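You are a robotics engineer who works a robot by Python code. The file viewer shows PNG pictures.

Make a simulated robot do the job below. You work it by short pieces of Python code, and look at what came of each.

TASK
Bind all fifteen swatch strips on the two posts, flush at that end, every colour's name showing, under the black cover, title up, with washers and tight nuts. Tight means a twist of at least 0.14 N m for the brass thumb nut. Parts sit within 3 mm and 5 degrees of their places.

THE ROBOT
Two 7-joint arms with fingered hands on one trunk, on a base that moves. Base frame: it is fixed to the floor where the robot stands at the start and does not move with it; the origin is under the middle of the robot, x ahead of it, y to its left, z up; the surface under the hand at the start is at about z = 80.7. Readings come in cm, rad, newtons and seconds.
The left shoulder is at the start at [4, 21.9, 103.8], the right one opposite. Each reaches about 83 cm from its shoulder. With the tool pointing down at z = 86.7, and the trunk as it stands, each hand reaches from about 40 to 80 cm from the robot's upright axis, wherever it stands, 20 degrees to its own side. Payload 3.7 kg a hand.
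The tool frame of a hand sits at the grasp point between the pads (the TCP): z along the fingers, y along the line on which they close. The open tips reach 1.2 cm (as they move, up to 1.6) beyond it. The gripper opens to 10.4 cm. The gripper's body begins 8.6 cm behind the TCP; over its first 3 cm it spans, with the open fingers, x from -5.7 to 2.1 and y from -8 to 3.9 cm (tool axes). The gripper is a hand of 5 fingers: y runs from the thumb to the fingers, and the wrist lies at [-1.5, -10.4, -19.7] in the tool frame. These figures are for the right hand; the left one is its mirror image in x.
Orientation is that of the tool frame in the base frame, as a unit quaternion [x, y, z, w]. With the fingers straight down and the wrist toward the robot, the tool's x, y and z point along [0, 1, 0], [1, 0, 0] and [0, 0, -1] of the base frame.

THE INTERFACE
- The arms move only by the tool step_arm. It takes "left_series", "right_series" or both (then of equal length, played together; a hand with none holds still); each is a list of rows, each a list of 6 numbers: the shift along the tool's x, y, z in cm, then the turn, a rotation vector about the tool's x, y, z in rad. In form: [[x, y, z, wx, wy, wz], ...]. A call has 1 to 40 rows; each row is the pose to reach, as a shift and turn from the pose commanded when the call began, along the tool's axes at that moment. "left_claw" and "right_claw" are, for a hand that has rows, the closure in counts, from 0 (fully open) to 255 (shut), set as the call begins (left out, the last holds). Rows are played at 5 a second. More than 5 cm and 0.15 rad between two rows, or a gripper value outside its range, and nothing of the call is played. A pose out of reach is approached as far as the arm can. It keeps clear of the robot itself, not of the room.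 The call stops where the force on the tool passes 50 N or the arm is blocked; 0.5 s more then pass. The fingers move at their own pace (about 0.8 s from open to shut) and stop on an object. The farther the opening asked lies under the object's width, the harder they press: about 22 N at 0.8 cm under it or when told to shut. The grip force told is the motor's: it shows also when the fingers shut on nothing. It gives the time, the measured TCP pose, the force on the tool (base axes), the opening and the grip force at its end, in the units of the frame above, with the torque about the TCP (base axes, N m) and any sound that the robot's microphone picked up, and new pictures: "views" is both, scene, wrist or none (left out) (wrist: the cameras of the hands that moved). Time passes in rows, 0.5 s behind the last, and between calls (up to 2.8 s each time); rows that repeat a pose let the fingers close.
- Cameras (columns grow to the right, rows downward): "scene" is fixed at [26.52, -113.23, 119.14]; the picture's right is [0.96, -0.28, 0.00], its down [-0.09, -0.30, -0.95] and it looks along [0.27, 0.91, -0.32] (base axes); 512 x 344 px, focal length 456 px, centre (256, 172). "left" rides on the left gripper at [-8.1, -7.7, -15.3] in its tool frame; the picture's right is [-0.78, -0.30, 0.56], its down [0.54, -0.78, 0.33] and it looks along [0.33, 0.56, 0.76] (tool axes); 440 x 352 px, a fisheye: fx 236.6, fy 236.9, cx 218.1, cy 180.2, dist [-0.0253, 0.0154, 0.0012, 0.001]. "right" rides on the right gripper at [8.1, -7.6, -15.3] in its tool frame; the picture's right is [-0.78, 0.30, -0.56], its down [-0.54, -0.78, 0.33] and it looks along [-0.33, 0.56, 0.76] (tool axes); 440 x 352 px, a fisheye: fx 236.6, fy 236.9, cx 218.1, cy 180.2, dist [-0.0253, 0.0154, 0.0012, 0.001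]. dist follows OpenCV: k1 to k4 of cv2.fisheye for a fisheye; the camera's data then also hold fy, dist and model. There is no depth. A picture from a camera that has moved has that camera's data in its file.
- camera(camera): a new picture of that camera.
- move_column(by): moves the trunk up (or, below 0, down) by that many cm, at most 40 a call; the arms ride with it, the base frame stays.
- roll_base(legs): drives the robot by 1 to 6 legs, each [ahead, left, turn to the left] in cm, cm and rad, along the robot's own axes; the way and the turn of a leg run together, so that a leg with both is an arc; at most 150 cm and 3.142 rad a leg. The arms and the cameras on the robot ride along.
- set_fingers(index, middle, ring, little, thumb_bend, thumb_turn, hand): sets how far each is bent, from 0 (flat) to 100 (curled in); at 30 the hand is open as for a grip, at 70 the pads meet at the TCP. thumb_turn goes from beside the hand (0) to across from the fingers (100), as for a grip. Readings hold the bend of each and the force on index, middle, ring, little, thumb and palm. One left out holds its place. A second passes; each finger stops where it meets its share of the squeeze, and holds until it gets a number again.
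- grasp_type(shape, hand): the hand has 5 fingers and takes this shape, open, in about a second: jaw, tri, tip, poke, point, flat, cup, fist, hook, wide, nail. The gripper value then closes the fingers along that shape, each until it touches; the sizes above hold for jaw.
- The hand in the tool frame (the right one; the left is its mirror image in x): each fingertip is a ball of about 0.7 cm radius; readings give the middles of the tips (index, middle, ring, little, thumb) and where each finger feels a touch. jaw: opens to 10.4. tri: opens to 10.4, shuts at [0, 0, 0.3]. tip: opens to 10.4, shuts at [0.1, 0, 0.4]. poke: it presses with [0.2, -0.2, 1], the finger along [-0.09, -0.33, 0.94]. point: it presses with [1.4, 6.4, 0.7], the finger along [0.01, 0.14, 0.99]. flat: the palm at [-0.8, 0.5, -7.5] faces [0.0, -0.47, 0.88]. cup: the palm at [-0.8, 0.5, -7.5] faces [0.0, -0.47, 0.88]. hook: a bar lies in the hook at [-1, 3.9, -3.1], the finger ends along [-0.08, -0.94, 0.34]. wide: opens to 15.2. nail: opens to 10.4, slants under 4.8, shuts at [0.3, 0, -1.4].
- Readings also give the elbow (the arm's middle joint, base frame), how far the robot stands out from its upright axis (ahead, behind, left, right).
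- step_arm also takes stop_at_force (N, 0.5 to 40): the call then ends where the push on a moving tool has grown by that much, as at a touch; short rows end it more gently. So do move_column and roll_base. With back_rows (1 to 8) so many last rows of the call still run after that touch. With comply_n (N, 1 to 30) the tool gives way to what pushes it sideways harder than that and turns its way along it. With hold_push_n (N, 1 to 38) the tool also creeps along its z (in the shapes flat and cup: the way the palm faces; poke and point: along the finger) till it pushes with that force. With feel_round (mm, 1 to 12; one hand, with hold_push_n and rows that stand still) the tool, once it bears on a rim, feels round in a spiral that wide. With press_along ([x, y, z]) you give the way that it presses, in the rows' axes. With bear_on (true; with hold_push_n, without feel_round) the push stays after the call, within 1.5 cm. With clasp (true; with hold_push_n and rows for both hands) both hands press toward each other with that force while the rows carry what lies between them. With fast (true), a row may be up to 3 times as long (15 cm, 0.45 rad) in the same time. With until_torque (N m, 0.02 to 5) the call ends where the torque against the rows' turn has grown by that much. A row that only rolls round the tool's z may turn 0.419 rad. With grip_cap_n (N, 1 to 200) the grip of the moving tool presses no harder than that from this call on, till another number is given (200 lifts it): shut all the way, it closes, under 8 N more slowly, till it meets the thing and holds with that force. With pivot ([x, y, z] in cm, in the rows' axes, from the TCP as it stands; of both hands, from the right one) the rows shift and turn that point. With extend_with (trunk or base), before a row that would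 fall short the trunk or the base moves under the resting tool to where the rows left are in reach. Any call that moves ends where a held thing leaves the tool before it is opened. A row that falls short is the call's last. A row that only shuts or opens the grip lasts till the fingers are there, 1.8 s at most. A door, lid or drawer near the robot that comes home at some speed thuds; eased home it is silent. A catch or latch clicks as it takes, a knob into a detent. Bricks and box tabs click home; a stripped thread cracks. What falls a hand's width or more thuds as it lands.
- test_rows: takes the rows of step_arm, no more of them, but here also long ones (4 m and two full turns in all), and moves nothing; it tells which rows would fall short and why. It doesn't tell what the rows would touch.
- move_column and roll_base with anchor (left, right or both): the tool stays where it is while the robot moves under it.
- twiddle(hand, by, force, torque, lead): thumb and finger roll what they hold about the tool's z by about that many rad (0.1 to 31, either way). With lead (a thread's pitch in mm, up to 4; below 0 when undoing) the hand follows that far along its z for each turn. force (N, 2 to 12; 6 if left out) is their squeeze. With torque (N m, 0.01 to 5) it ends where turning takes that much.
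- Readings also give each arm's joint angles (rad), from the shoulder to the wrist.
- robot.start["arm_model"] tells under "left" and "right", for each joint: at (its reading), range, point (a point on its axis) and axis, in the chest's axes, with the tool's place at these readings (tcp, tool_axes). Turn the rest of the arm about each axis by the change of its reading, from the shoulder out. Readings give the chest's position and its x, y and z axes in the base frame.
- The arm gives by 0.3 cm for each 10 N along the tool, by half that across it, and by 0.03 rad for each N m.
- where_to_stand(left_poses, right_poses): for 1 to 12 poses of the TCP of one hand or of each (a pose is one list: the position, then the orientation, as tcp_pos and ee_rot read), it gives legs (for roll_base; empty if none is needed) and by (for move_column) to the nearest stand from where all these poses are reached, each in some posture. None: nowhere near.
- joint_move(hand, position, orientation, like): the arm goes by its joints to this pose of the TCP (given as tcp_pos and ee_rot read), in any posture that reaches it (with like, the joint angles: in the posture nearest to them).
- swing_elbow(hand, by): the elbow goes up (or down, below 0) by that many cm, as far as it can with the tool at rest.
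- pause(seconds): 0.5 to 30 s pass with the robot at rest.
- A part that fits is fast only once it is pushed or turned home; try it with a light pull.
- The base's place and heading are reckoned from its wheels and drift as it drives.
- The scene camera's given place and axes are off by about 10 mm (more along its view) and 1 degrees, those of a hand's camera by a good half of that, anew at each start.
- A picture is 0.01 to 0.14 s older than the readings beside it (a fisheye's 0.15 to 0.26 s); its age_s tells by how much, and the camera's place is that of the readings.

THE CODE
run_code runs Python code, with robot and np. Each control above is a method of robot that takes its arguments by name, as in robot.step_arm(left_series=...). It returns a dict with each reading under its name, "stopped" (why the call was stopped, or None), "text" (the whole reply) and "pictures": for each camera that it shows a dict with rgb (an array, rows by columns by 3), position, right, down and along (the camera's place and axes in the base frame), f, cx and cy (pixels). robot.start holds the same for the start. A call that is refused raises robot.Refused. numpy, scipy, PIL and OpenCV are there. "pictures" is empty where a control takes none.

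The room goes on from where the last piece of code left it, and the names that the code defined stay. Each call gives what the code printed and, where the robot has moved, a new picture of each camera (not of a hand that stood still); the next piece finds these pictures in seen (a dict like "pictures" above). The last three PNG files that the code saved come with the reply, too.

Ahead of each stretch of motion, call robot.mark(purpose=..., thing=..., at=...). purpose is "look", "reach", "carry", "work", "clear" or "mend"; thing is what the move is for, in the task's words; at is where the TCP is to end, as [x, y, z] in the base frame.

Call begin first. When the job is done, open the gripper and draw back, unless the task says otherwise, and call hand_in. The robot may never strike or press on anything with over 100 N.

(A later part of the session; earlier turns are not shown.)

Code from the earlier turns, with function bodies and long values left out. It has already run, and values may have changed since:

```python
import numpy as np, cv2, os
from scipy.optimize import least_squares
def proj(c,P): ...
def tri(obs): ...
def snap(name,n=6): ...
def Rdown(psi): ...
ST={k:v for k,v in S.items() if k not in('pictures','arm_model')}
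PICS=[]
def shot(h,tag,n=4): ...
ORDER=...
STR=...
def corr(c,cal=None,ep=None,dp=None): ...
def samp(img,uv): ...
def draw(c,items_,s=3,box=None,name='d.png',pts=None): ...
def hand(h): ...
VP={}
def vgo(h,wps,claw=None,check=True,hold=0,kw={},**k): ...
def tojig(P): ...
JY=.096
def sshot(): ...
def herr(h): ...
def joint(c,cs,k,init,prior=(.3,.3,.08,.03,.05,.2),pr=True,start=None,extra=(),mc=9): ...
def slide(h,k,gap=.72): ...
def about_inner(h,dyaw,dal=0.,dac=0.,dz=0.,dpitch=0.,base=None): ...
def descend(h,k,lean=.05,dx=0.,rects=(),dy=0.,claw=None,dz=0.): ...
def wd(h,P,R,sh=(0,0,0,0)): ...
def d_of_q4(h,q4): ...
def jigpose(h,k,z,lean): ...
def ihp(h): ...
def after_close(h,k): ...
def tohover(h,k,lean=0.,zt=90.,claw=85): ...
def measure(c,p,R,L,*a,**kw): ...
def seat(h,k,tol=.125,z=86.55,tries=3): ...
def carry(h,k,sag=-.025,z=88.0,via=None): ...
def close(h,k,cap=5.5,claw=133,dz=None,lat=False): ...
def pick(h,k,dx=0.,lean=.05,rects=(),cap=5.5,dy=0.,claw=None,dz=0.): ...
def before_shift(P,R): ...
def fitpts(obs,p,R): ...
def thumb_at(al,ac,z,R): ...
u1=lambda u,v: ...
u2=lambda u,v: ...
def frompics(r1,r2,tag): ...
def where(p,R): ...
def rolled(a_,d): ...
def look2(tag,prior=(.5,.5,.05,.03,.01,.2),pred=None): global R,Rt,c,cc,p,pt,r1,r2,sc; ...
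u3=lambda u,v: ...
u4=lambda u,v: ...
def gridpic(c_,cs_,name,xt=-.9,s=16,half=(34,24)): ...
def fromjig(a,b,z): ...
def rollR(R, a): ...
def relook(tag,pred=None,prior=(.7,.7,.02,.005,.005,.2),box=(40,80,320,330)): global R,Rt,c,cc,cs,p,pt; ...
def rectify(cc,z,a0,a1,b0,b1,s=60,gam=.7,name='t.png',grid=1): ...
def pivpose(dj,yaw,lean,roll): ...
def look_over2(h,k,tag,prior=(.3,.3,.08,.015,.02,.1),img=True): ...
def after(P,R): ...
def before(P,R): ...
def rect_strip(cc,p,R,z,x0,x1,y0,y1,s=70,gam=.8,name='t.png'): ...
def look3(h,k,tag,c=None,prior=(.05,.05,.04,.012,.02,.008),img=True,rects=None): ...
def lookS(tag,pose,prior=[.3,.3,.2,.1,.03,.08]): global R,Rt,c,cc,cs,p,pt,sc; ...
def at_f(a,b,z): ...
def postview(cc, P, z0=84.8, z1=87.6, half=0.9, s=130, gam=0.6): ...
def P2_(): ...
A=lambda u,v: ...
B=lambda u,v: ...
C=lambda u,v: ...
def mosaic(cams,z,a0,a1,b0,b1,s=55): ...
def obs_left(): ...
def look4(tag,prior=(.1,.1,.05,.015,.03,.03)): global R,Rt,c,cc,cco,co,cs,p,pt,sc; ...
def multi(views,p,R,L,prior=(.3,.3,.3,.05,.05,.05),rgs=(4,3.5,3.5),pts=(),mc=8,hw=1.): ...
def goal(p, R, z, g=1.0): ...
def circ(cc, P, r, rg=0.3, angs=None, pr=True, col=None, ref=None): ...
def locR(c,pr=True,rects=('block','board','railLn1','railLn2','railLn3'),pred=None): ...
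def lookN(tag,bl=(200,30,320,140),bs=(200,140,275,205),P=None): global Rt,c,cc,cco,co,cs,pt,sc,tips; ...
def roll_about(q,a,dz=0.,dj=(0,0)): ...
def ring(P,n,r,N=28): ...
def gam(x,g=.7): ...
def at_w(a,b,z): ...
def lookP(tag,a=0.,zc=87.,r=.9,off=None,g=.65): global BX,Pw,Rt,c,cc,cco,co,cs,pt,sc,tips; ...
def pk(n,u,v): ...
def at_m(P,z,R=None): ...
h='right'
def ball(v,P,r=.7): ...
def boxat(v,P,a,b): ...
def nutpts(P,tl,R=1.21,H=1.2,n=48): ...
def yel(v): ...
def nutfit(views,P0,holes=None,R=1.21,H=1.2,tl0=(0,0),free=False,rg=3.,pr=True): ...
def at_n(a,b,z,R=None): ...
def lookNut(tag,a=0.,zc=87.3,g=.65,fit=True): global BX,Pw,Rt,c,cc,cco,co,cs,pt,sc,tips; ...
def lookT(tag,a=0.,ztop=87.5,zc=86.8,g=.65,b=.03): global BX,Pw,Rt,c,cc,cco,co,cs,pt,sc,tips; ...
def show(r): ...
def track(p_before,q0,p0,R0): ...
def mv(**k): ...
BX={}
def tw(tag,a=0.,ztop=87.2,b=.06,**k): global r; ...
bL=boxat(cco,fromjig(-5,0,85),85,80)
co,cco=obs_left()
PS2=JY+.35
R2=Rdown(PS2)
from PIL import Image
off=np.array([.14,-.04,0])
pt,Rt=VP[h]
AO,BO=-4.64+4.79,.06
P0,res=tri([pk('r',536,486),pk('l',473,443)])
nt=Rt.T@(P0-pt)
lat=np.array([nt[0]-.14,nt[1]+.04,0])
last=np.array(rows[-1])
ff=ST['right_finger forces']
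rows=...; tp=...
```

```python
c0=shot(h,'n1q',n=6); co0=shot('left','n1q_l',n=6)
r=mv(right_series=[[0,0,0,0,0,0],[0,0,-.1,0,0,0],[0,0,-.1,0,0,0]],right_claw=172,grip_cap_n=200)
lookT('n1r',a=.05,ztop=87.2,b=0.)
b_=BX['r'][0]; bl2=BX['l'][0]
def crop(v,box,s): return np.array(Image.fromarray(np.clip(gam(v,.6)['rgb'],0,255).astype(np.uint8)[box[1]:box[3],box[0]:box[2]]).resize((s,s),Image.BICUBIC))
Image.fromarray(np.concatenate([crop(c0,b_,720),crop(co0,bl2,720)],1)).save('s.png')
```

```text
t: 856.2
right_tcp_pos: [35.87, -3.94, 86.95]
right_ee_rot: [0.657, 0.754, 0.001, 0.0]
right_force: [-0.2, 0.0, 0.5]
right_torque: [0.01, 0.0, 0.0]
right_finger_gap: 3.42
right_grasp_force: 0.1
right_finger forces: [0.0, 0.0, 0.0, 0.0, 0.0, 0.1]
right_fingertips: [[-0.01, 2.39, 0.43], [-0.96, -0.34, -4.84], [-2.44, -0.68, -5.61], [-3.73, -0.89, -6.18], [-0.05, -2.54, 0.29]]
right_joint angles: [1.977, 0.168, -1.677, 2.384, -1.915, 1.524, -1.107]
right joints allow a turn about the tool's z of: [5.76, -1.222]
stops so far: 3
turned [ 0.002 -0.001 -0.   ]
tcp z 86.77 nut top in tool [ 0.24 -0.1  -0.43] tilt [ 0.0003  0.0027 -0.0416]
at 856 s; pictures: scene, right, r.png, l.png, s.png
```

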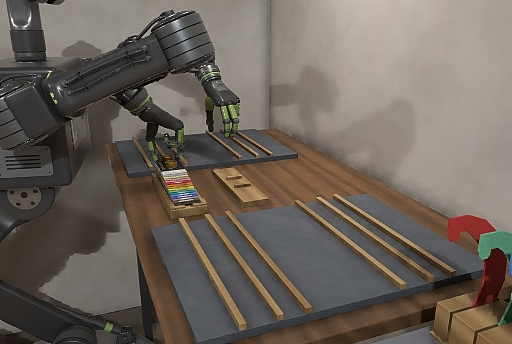

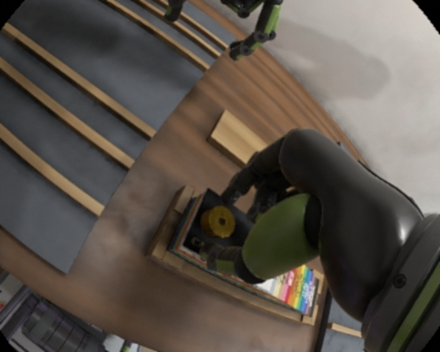

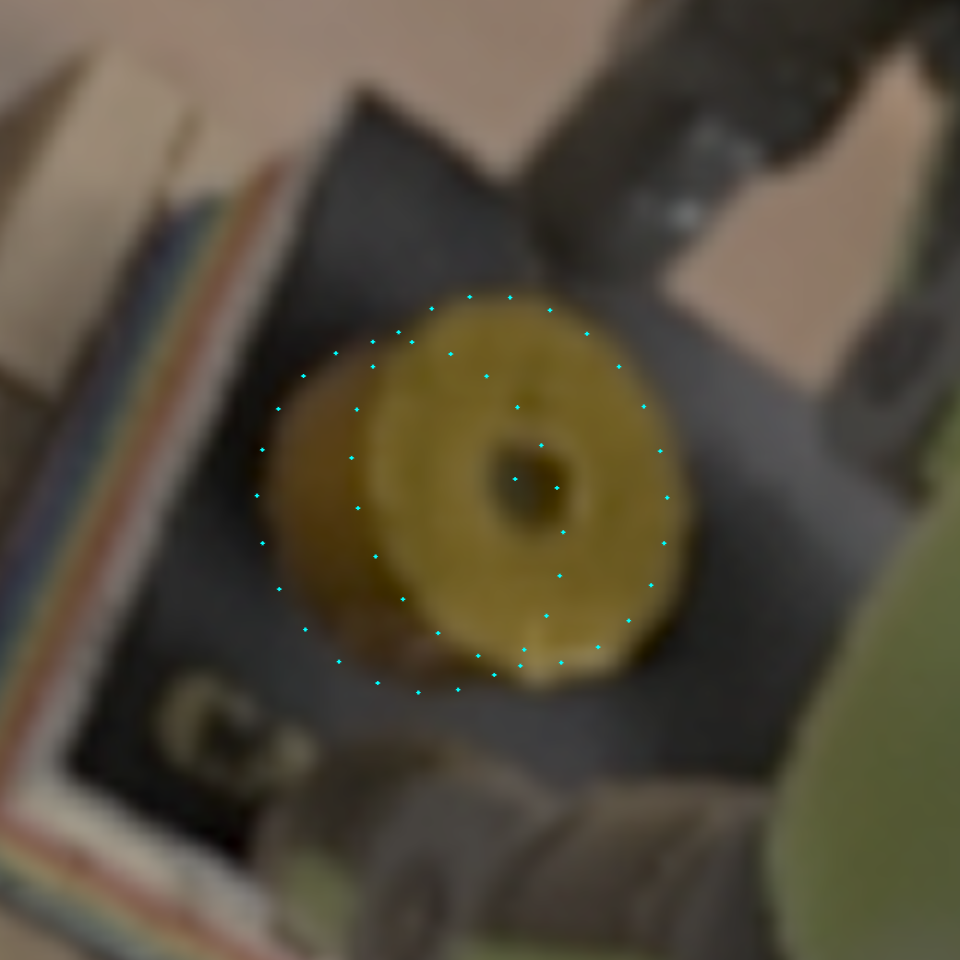

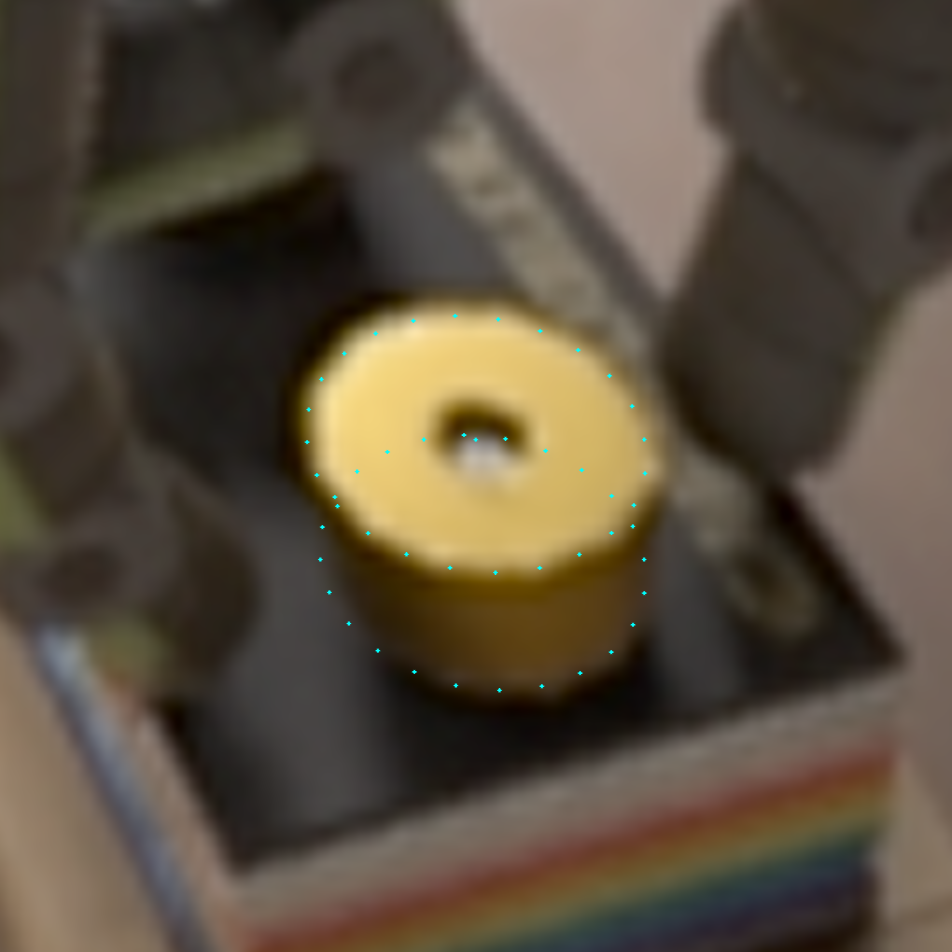

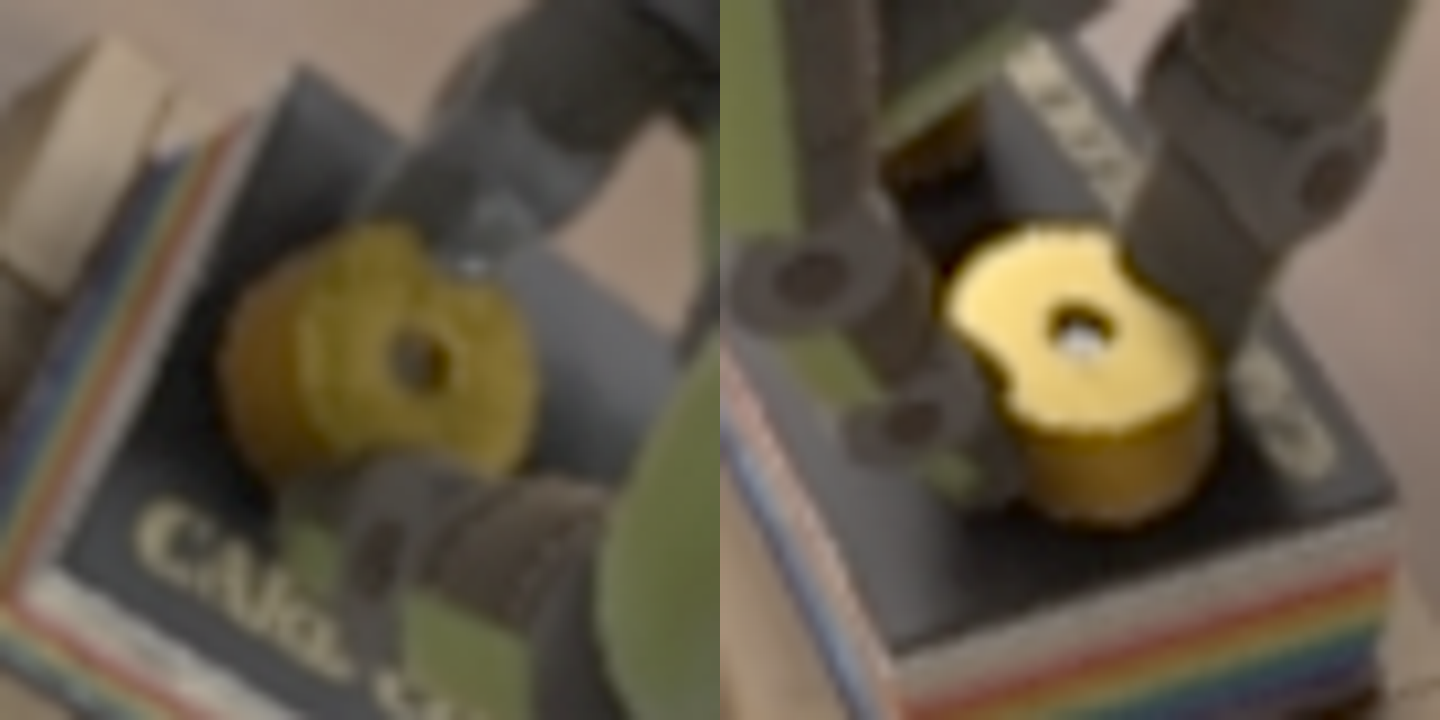

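```python
def phase12(v,P,pr=True):
    a=np.arange(0,2*np.pi,np.pi/90); s=np.arange(.85,1.6,.01); rr=[]
    for t in a:
        f=samp(v['rgb'],proj(v,P+np.outer(s,[np.cos(t),np.sin(t),0]))).astype(float)[:,:2].sum(1); g=f[:-14]-f[14:]; j=g.argmax()
        w=np.clip(g-.6*g[j],0,None); rr.append((w*s[7:-7]).sum()/w.sum())
    rr=np.array(rr); A=np.c_[np.ones_like(a),np.cos(a),np.sin(a),np.cos(2*a),np.sin(2*a),np.cos(3*a),np.sin(3*a),np.cos(12*a),np.sin(12*a)]
    x=least_squares(lambda x:A@x-rr,np.r_[1.2,np.zeros(8)],loss='cauchy',f_scale=.02).x; ph=np.arctan2(x[8],x[7])/12
    if pr: print('r',round(x[0],3),'amp',round(np.hypot(x[7],x[8]),4),'vertex at',round(ph,3),'(mod .524)')
    return ph
P0,res=tri([pk('r',531,482),pk('l',483,436)]); nt=Rt.T@(P0-pt); print(np.round(tojig(P0),2),res,np.round(nt,2))
ph1=phase12(cco,P0); print('psi',np.arctan2(Rt[1,1],Rt[0,1]))
lat=np.array([nt[0]-.14,nt[1]+.04,.03]); print(lat)
r=mv(right_series=[[float(x) for x in np.r_[lat,0,0,0]]]*3,right_claw=255,grip_cap_n=19)
ff=ST['right_finger forces']; tp=np.array(ST['right_fingertips'])[[0,4]]
if min(ff[0],ff[4])>8 and abs(tp[:,0]).max()<.3 and np.linalg.norm(ST['right_force'])<3.5:
    rows=[[0,0,.004*(i+1),0,0,.045*(i+1)] for i in range(8)]
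    r=mv(right_series=rows,until_torque=.19,stop_at_force=6,pivot=[.06,-.04,0])
    r=mv(right_series=[[0,0,0,0,0,0],[0,0,-.1,0,0,0],[0,0,-.1,0,0,0]],right_claw=165,grip_cap_n=200)
    lookT('n1s',a=.05,ztop=87.2,b=0.); ph2=phase12(cco,P0)
```

```text
[ 0.03  0.03 87.27] [array([-0.8, -0. ]), array([-0.4, -0.5])] [ 0.22 -0.13 -0.5 ]
r 1.21 amp 0.0119 vertex at -0.067 (mod .524)
psi 0.13755888944473893
[ 0.07928305 -0.08958645  0.03      ]
t: 857.3
right_tcp_pos: [35.68, -3.84, 86.95]
right_ee_rot: [0.657, 0.754, 0.0, 0.0]
right_force: [0.3, -0.7, -0.8]
right_mean force: [0.07, 0.07, 0.22]
right_torque: [0.01, 0.02, -0.03]
right_finger_gap: 1.96
right_grasp_force: 19.6
right_finger forces: [11.6, 0.0, 0.0, 0.1, 11.9, 0.0]
right_fingertips: [[0.11, 1.43, 0.41], [-0.95, -0.41, -5.01], [-2.48, -0.7, -5.72], [-3.69, -0.78, -6.32], [-0.06, -1.61, 0.31]]
right_touch: [[0.14, 1.15, 0.53], -, -, -, [0.05, -1.19, 0.33]]
right_joint angles: [1.976, 0.161, -1.679, 2.384, -1.916, 1.525, -1.1]
right joints allow a turn about the tool's z of: [5.76, -1.222]
stops so far: 3
turned [ 0.002 -0.001  0.   ]
STOPPED: stopped in row 3 (right hand): the force on the tool changed by as much as was asked; the commanded pose now lies on the row's line, as far along as the tool got
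t: 858.4
right_tcp_pos: [35.56, -3.64, 86.83]
right_ee_rot: [0.668, 0.745, 0.003, -0.005]
right_force: [1.4, 2.2, -0.2]
right_torque: [0.02, -0.01, 0.13]
right_finger_gap: 1.74
right_grasp_force: 19.5
right_finger forces: [19.8, 0.1, 0.0, 0.0, 19.1, 0.0]
right_fingertips: [[0.11, 1.48, 0.45], [-0.82, -0.43, -5.81], [-2.53, -0.66, -6.49], [-3.72, -0.57, -6.98], [-0.27, -1.5, 0.21]]
right_touch: [[0.08, 1.18, 0.33], -, -, -, [-0.19, -1.19, 0.25]]
right_joint angles: [1.974, 0.143, -1.676, 2.375, -1.908, 1.541, -1.065]
right joints allow a turn about the tool's z of: [5.76, -1.222]
stops so far: 3
stopped in row 3 (right hand): the force on the tool changed by as much as was asked; the commanded pose now lies on the row's line, as far along as the tool got
turned [0.002 0.011 0.028]
t: 860.0
right_tcp_pos: [35.75, -3.54, 86.93]
right_ee_rot: [0.671, 0.742, 0.003, -0.002]
right_force: [0.5, 0.5, -1.2]
right_torque: [0.02, -0.01, -0.03]
right_finger_gap: 3.87
right_grasp_force: 0.1
right_finger forces: [0.0, 0.0, 0.0, 0.1, 0.0, 0.1]
right_fingertips: [[0.03, 2.58, 0.44], [-0.83, -0.39, -4.74], [-2.52, -0.75, -5.57], [-3.6, -0.85, -6.15], [-0.1, -2.57, 0.25]]
right_joint angles: [1.977, 0.143, -1.672, 2.374, -1.901, 1.545, -1.063]
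right joints allow a turn about the tool's z of: [5.76, -1.222]
stops so far: 3
turned [-0.004 -0.004  0.008]
tcp z 86.78 nut top in tool [-0.12  0.02 -0.42] tilt [ 0.0008  0.0086 -0.0057]
r 1.211 amp 0.0097 vertex at -0.043 (mod .524)
at 860 s; pictures: scene, right, r.png, l.png, s.png
```

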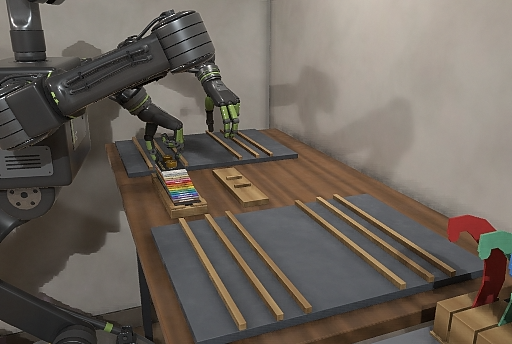

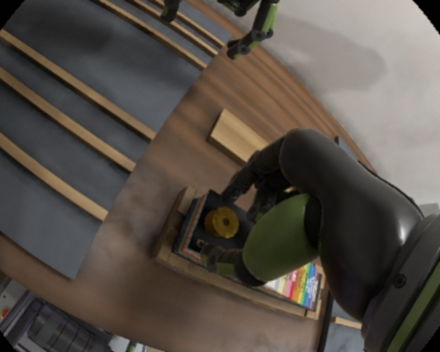

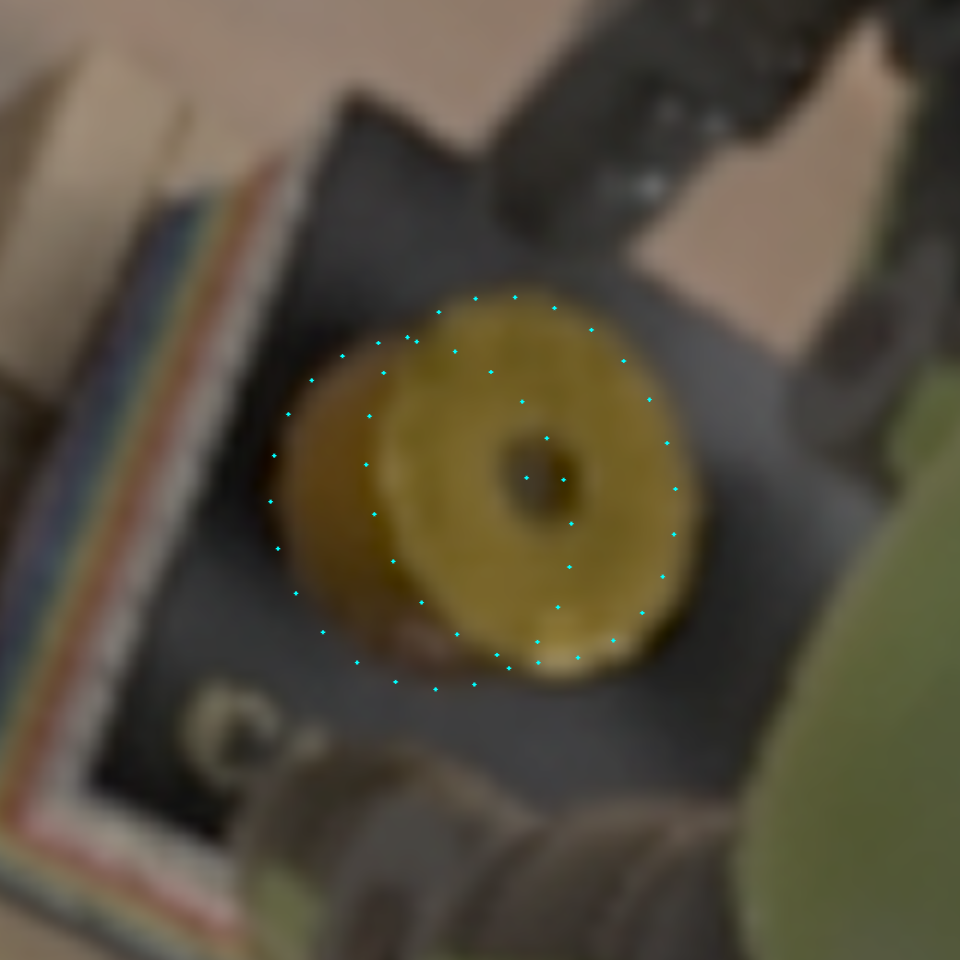

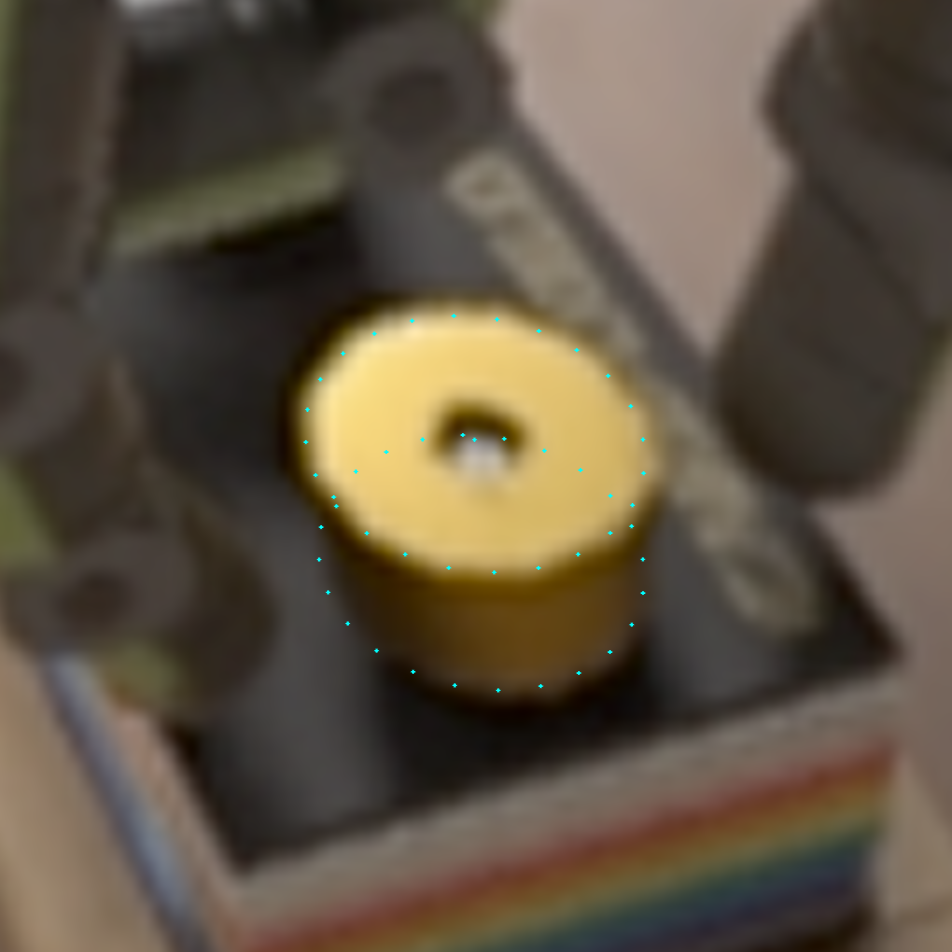

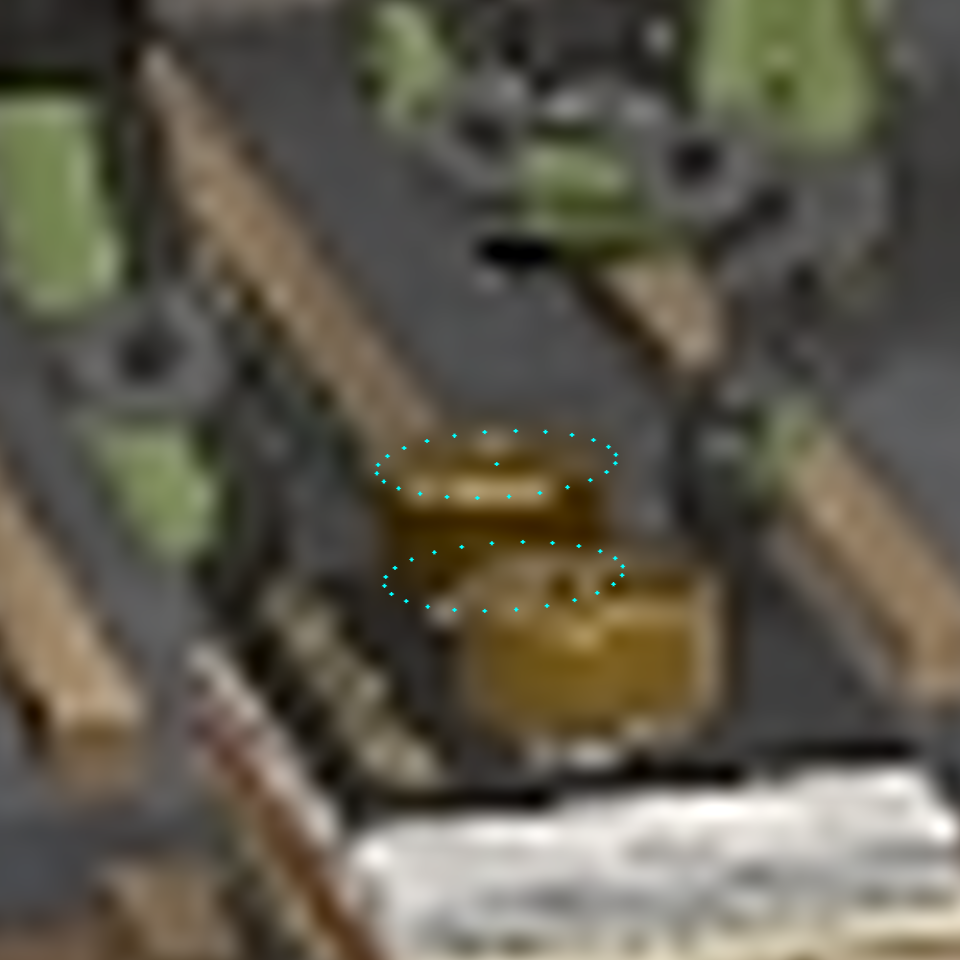

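```python
def phase12b(v,P):
    # top-face outline phase, with the centre refitted; finger-covered angles are dropped
    P=np.array(P,float); a=np.arange(0,2*np.pi,np.pi/90); s=np.arange(.85,1.6,.01)
    for it in range(3):
        rr=[];gg=[]
        for t in a:
            f=samp(v['rgb'],proj(v,P+np.outer(s,[np.cos(t),np.sin(t),0]))).astype(float)[:,:2].sum(1); g=f[:-14]-f[14:]; j=g.argmax()
            w=np.clip(g-.6*g[j],0,None)*(np.abs(np.arange(len(g))-j)<16); rr.append((w*s[7:-7]).sum()/max(w.sum(),1e-9)); gg.append(g[j])
        rr=np.array(rr); A=np.c_[np.ones_like(a),np.cos(a),np.sin(a),np.cos(2*a),np.sin(2*a),np.cos(3*a),np.sin(3*a),np.cos(4*a),np.sin(4*a),np.cos(12*a),np.sin(12*a)]
        o=least_squares(lambda x:A@x-rr,np.r_[1.2,np.zeros(10)],loss='cauchy',f_scale=.02); x=o.x; P[:2]+=x[1:3]
    return np.arctan2(x[10],x[9])/12,np.hypot(x[9],x[10]),x[0],np.median(np.abs(o.fun)),np.median(gg)
last=None
i0=[c_['i'] for c_ in PICS if c_['tag']=='n2a'][-1]
for c_ in PICS[i0:]:
    if c_['h']=='right': last=c_['tag']; continue
    if c_['tag']!='observer': continue
    v=dict(cco,rgb=c_['rgb'])
    if last in('n2h','n2i'): continue
    print(last,'outer',np.round(phase12b(v,P0),3),'inner',np.round(phase12b(v,fromjig(-4.68,.04,87.25)),3))
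```

```text
n2a outer [-0.141  0.005  1.282  0.011 54.975] inner [-0.026  0.04   1.264  0.107 24.846]
n2b outer [-0.132  0.007  1.282  0.012 58.059] inner [ 0.124  0.013  1.237  0.056 24.172]
n2c outer [ -0.091   0.01    1.268   0.01  106.434] inner [ 0.124  0.029  1.307  0.031 14.449]
n2d outer [ -0.093   0.013   1.27    0.011 101.053] inner [ -0.167   0.013   1.119   0.027 128.97 ]
n2e outer [ -0.069   0.011   1.197   0.008 164.11 ] inner [ -0.04    0.01    1.221   0.007 171.958]
n2f outer [  0.011   0.009   1.132   0.01  165.246] inner [ -0.189   0.017   1.207   0.008 190.361]
n2g outer [ -0.031   0.011   1.163   0.009 175.565] inner [ -0.229   0.006   1.191   0.009 182.972]
n2j outer [ -0.068   0.014   1.191   0.008 133.63 ] inner [ -0.106   0.01    1.158   0.016 148.316]
n2k outer [ -0.048   0.012   1.203   0.007 178.18 ] inner [ -0.148   0.013   1.189   0.01  168.617]
n2l outer [ -0.086   0.006   1.164   0.012 160.844] inner [ -0.168   0.014   1.116   0.014 174.932]
n2m outer [-0.089  0.018  1.275  0.017 46.465] inner [ 0.077  0.011  1.238  0.022 44.857]
n2o outer [-0.051  0.01   1.357  0.027 26.284] inner [-0.032  0.015  1.338  0.032 14.185]
n2p outer [ -0.06    0.01    1.178   0.011 122.464] inner [ -0.018   0.013   1.192   0.007 170.356]
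n1p outer [ -0.034   0.011   1.211   0.008 157.414] inner [-0.167  0.148  0.875  0.093  2.977]
n1r outer [ -0.057   0.012   1.21    0.008 147.238] inner [-0.021  0.022  1.109  0.045 12.018]
n1s outer [ -0.036   0.01    1.211   0.007 154.338] inner [-0.015  0.01   1.113  0.036 13.35 ]
at 860 s; pictures: none, as the robot has not moved
```

```python
pt,Rt=VP[h]; endp=fromjig(-17,-12,95)
robot.mark(purpose='clear',thing='swatch book',at=[float(x) for x in endp])
r=vgo(h,[(pt+[0,0,3.5],Rt),(fromjig(-5,-4,93),Rdown(JY)),(endp,Rdown(JY))],claw=0,hold=3); hand(h)
c=shot(h,'final',n=10); cs=snap('scene',10); cs['h']='scene'; cs['cx']+=.22; sc=corr(cs); co,cco=obs_left(); cc=locR(c,pred=VP[h]); pt,Rt=VP[h]
uv=proj(cc,np.array([fromjig(a,b,z) for a in(3,-23) for b in(-4,4) for z in(82,87)])); bx=(int(max(0,uv[:,0].min())),int(max(0,uv[:,1].min())),int(min(440,uv[:,0].max())),int(min(352,uv[:,1].max()))); print(bx)
draw(gam(cc,.8),[],s=1200/max(bx[2]-bx[0],bx[3]-bx[1]),box=bx,name='r.png'); draw(gam(cco,.7),[],s=6,box=bL,name='l.png'); draw(gam(sc,.8),[],s=12,box=(140,145,220,225),name='s.png')
```

```text
right t 863.3 p [ 49.3  -19.43  95.22] psi 0.1033 tilt [-0.007 -0.007] F [0.1, -0.3, -1.0] gap 9.41 grip 0.1 q [ 2.    0.77 -1.62  2.13 -1.78  1.37 -1.93] chest z 103.04
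{'tcp_pos': [49.3, -19.43, 95.22], 'force': [0.1, -0.3, -1.0], 'finger_gap': 9.41, 'grasp_force': 0.1, 'bend': [32.0, 93.0, 95.0, 96.0, 35.0, 98.0], 'finger forces': [0.1, 0.1, 0.0, 0.1, 0.0, 0.0], 'fingertips': [[0.0, 5.46, 0.32], [-0.83, -0.39, -4.74], [-2.53, -0.74, -5.52], [-3.6, -0.85, -6.15], [0.06, -5.86, 0.15]]}
loc [-0.19   0.055 -0.051  0.002  0.002 -0.004] {} {'block': [(0, 44, -0.0), (1, 19, 0.9), (3, 7, -0.3)], 'board': [(0, 57, 0.0), (2, 16, -0.2), (3, 16, -0.2)]} [0.026 0.034 0.023 0.002 0.002 0.001]
(0, 197, 200, 352)
at 879 s; pictures: scene, right, r.png, l.png, s.png
```

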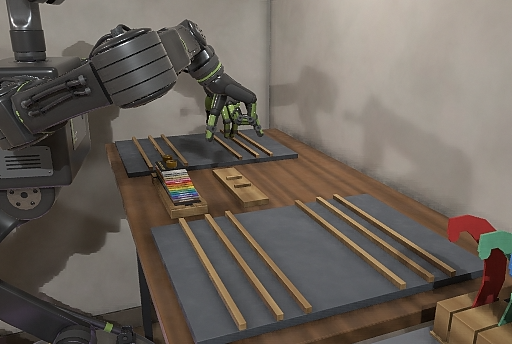

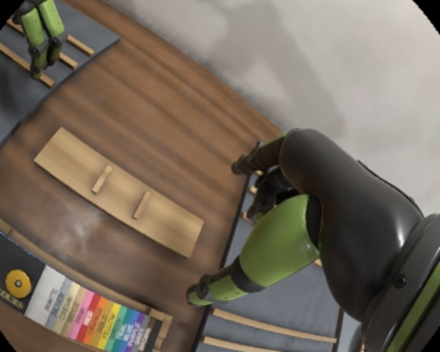

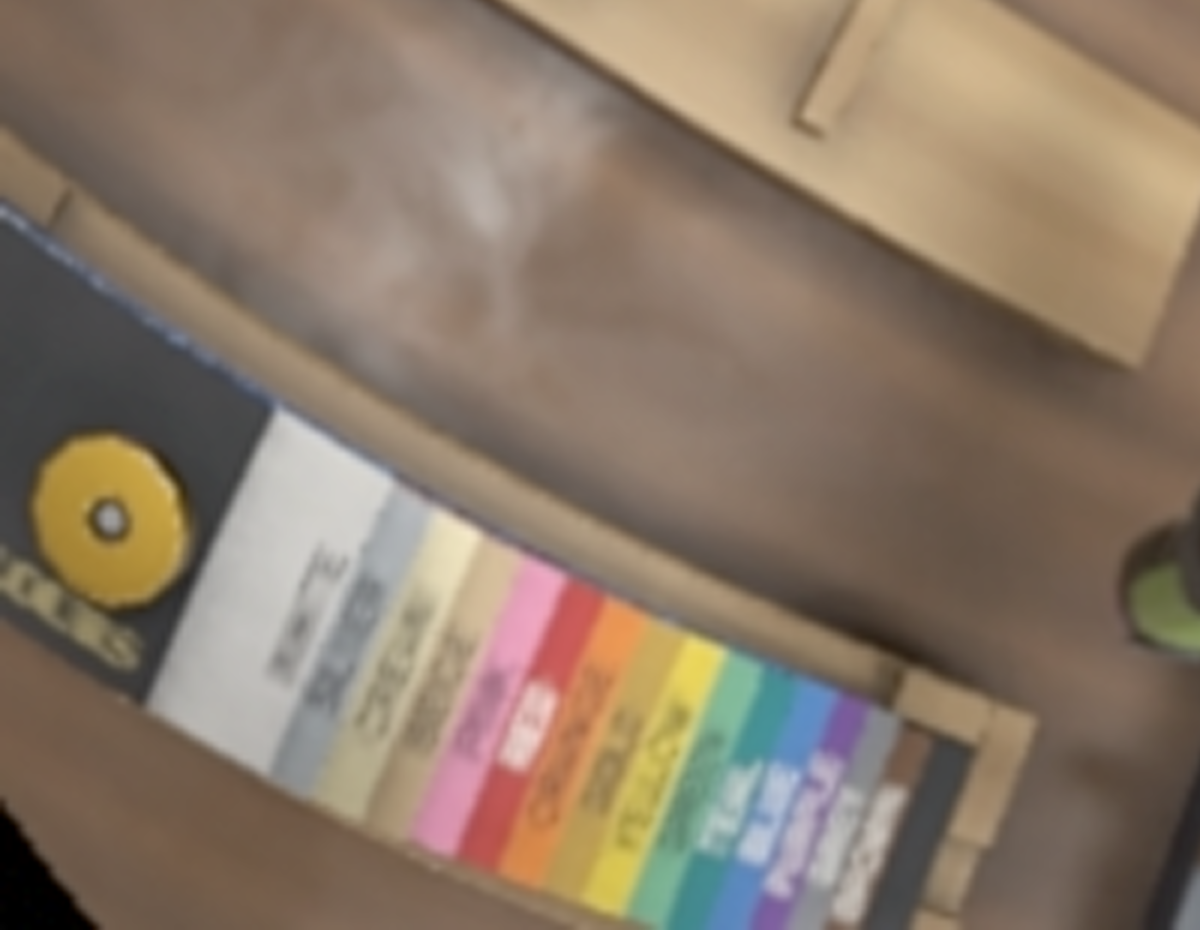

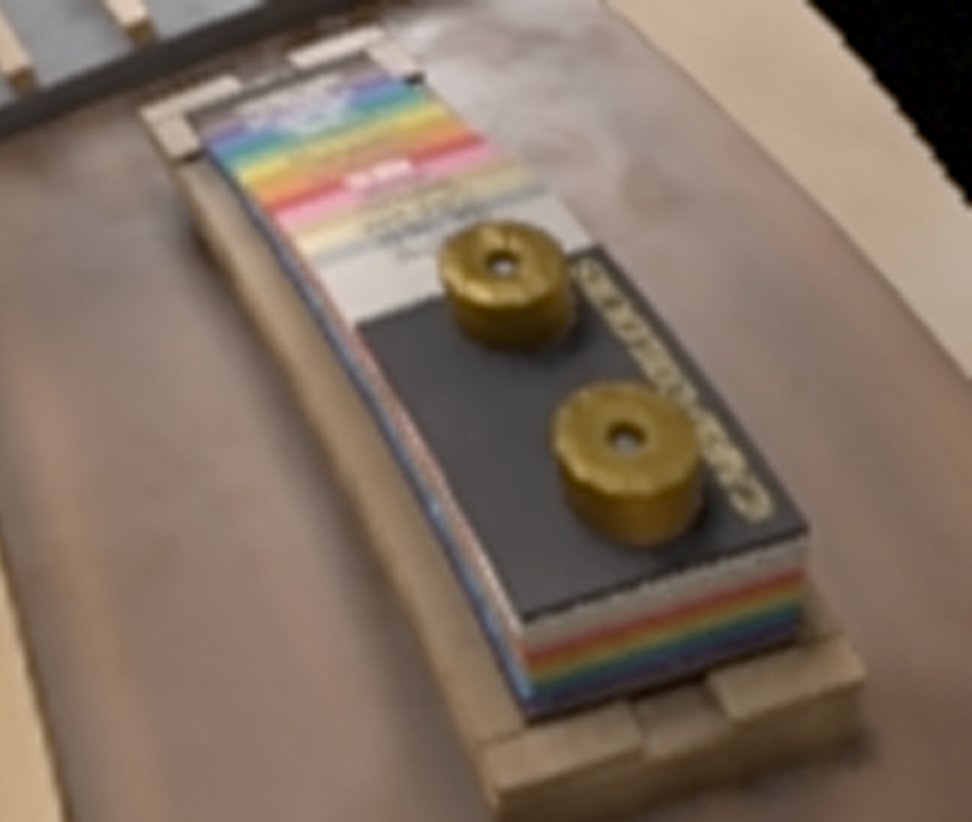

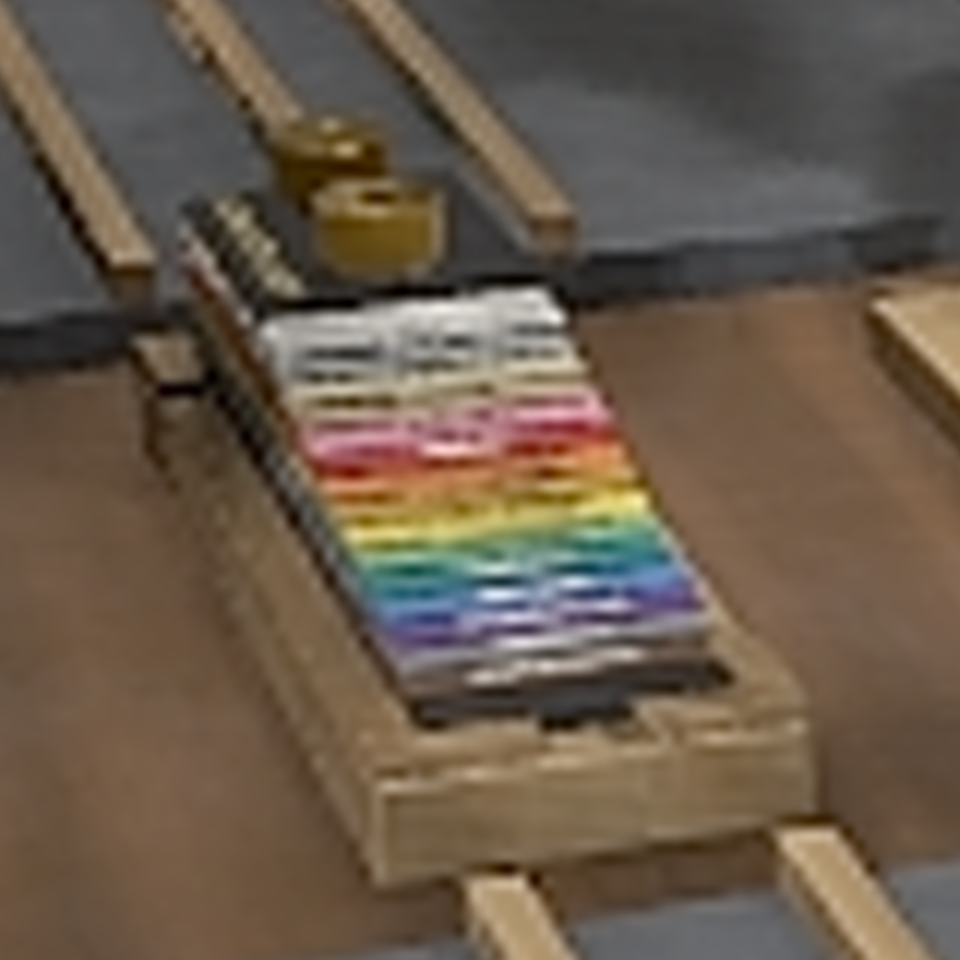

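```python
names='white silver cream beige pink red orange gold yellow green teal blue purple grey brown'.split()
# rectified top view of each strip's exposed tail, at its own height
print(ORDER, STR[ORDER[0]])
tiles=[]
for i,k in enumerate(ORDER[:15] if ORDER[0]=='brown' else ORDER[::-1][-15:]):
    L=STR[k][3]; z=82.42+.203*(i+1); a_end=1.5+.08-L
    b=np.arange(-3.6,3.6,.02); al=a_end+.35
    col=np.mean([samp(cc['rgb'],proj(cc,np.array([fromjig(al+d,x,z) for x in b]))).astype(float) for d in(-.1,0,.1)],0)
    ref=col[(b>-2.3)&(b<-1.9)].mean(0); d=np.linalg.norm(col-ref,axis=1); out=d[b<-3.15].mean(); j=np.where((b<-2.2)&(d>.5*out))[0]
    print(k,round(L,2),'far edge',round(b[j.max()],2) if len(j) else None,'contrast',round(out))
    tiles.append(np.repeat(col[None],14,0))
Image.fromarray(np.clip(np.concatenate(tiles[::-1]),0,255).astype(np.uint8)).resize((1080,630),Image.NEAREST).save('r.png')
```

```text
['brown', 'grey', 'purple', 'blue', 'teal', 'green', 'yellow', 'gold', 'orange', 'red', 'pink', 'tan', 'cream', 'silver', 'white', 'cover'] [np.float64(44.85675467348008), np.float64(27.63567718797662), np.float64(0.11486419319001191), np.float64(21.160096244019957)]
brown 21.16 far edge -2.84 contrast 68
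grey 20.37 far edge -2.76 contrast 107
purple 19.59 far edge -2.76 contrast 75
blue 18.82 far edge -2.78 contrast 119
teal 17.96 far edge -2.82 contrast 93
green 17.24 far edge -2.7 contrast 84
yellow 16.37 far edge -2.68 contrast 123
gold 15.6 far edge -2.64 contrast 60
orange 14.76 far edge -2.68 contrast 91
red 13.94 far edge -2.7 contrast 77
pink 13.23 far edge -2.7 contrast 114
tan 12.4 far edge -2.68 contrast 89
cream 11.6 far edge -2.72 contrast 146
silver 10.79 far edge -2.74 contrast 88
white 9.94 far edge -2.82 contrast 143
at 879 s; pictures: r.png
```

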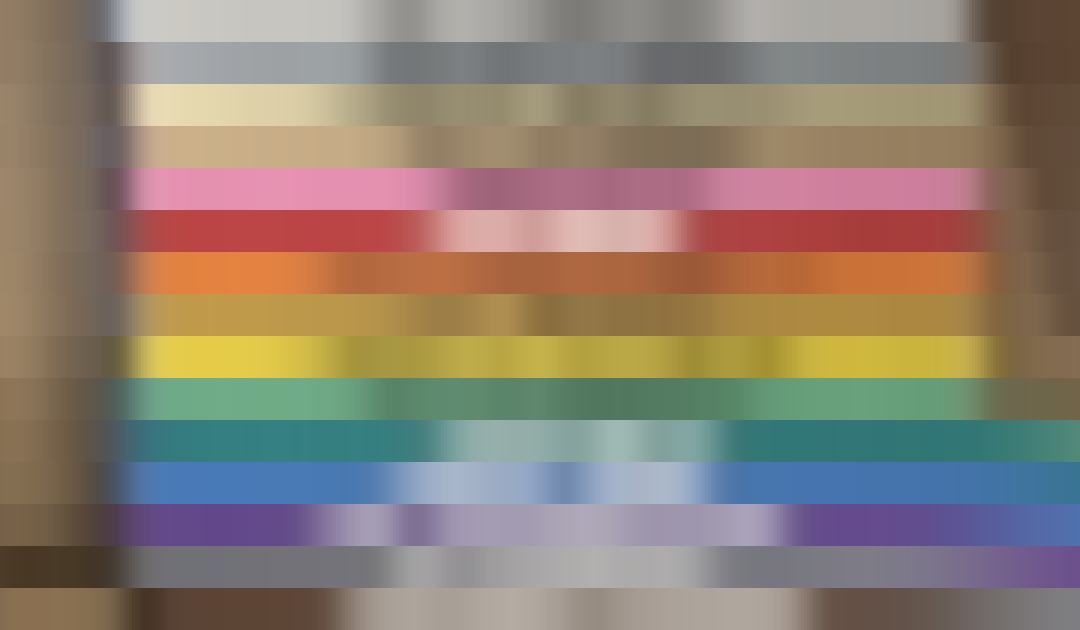

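Request:
hand_in()

```text
Handed in.
```

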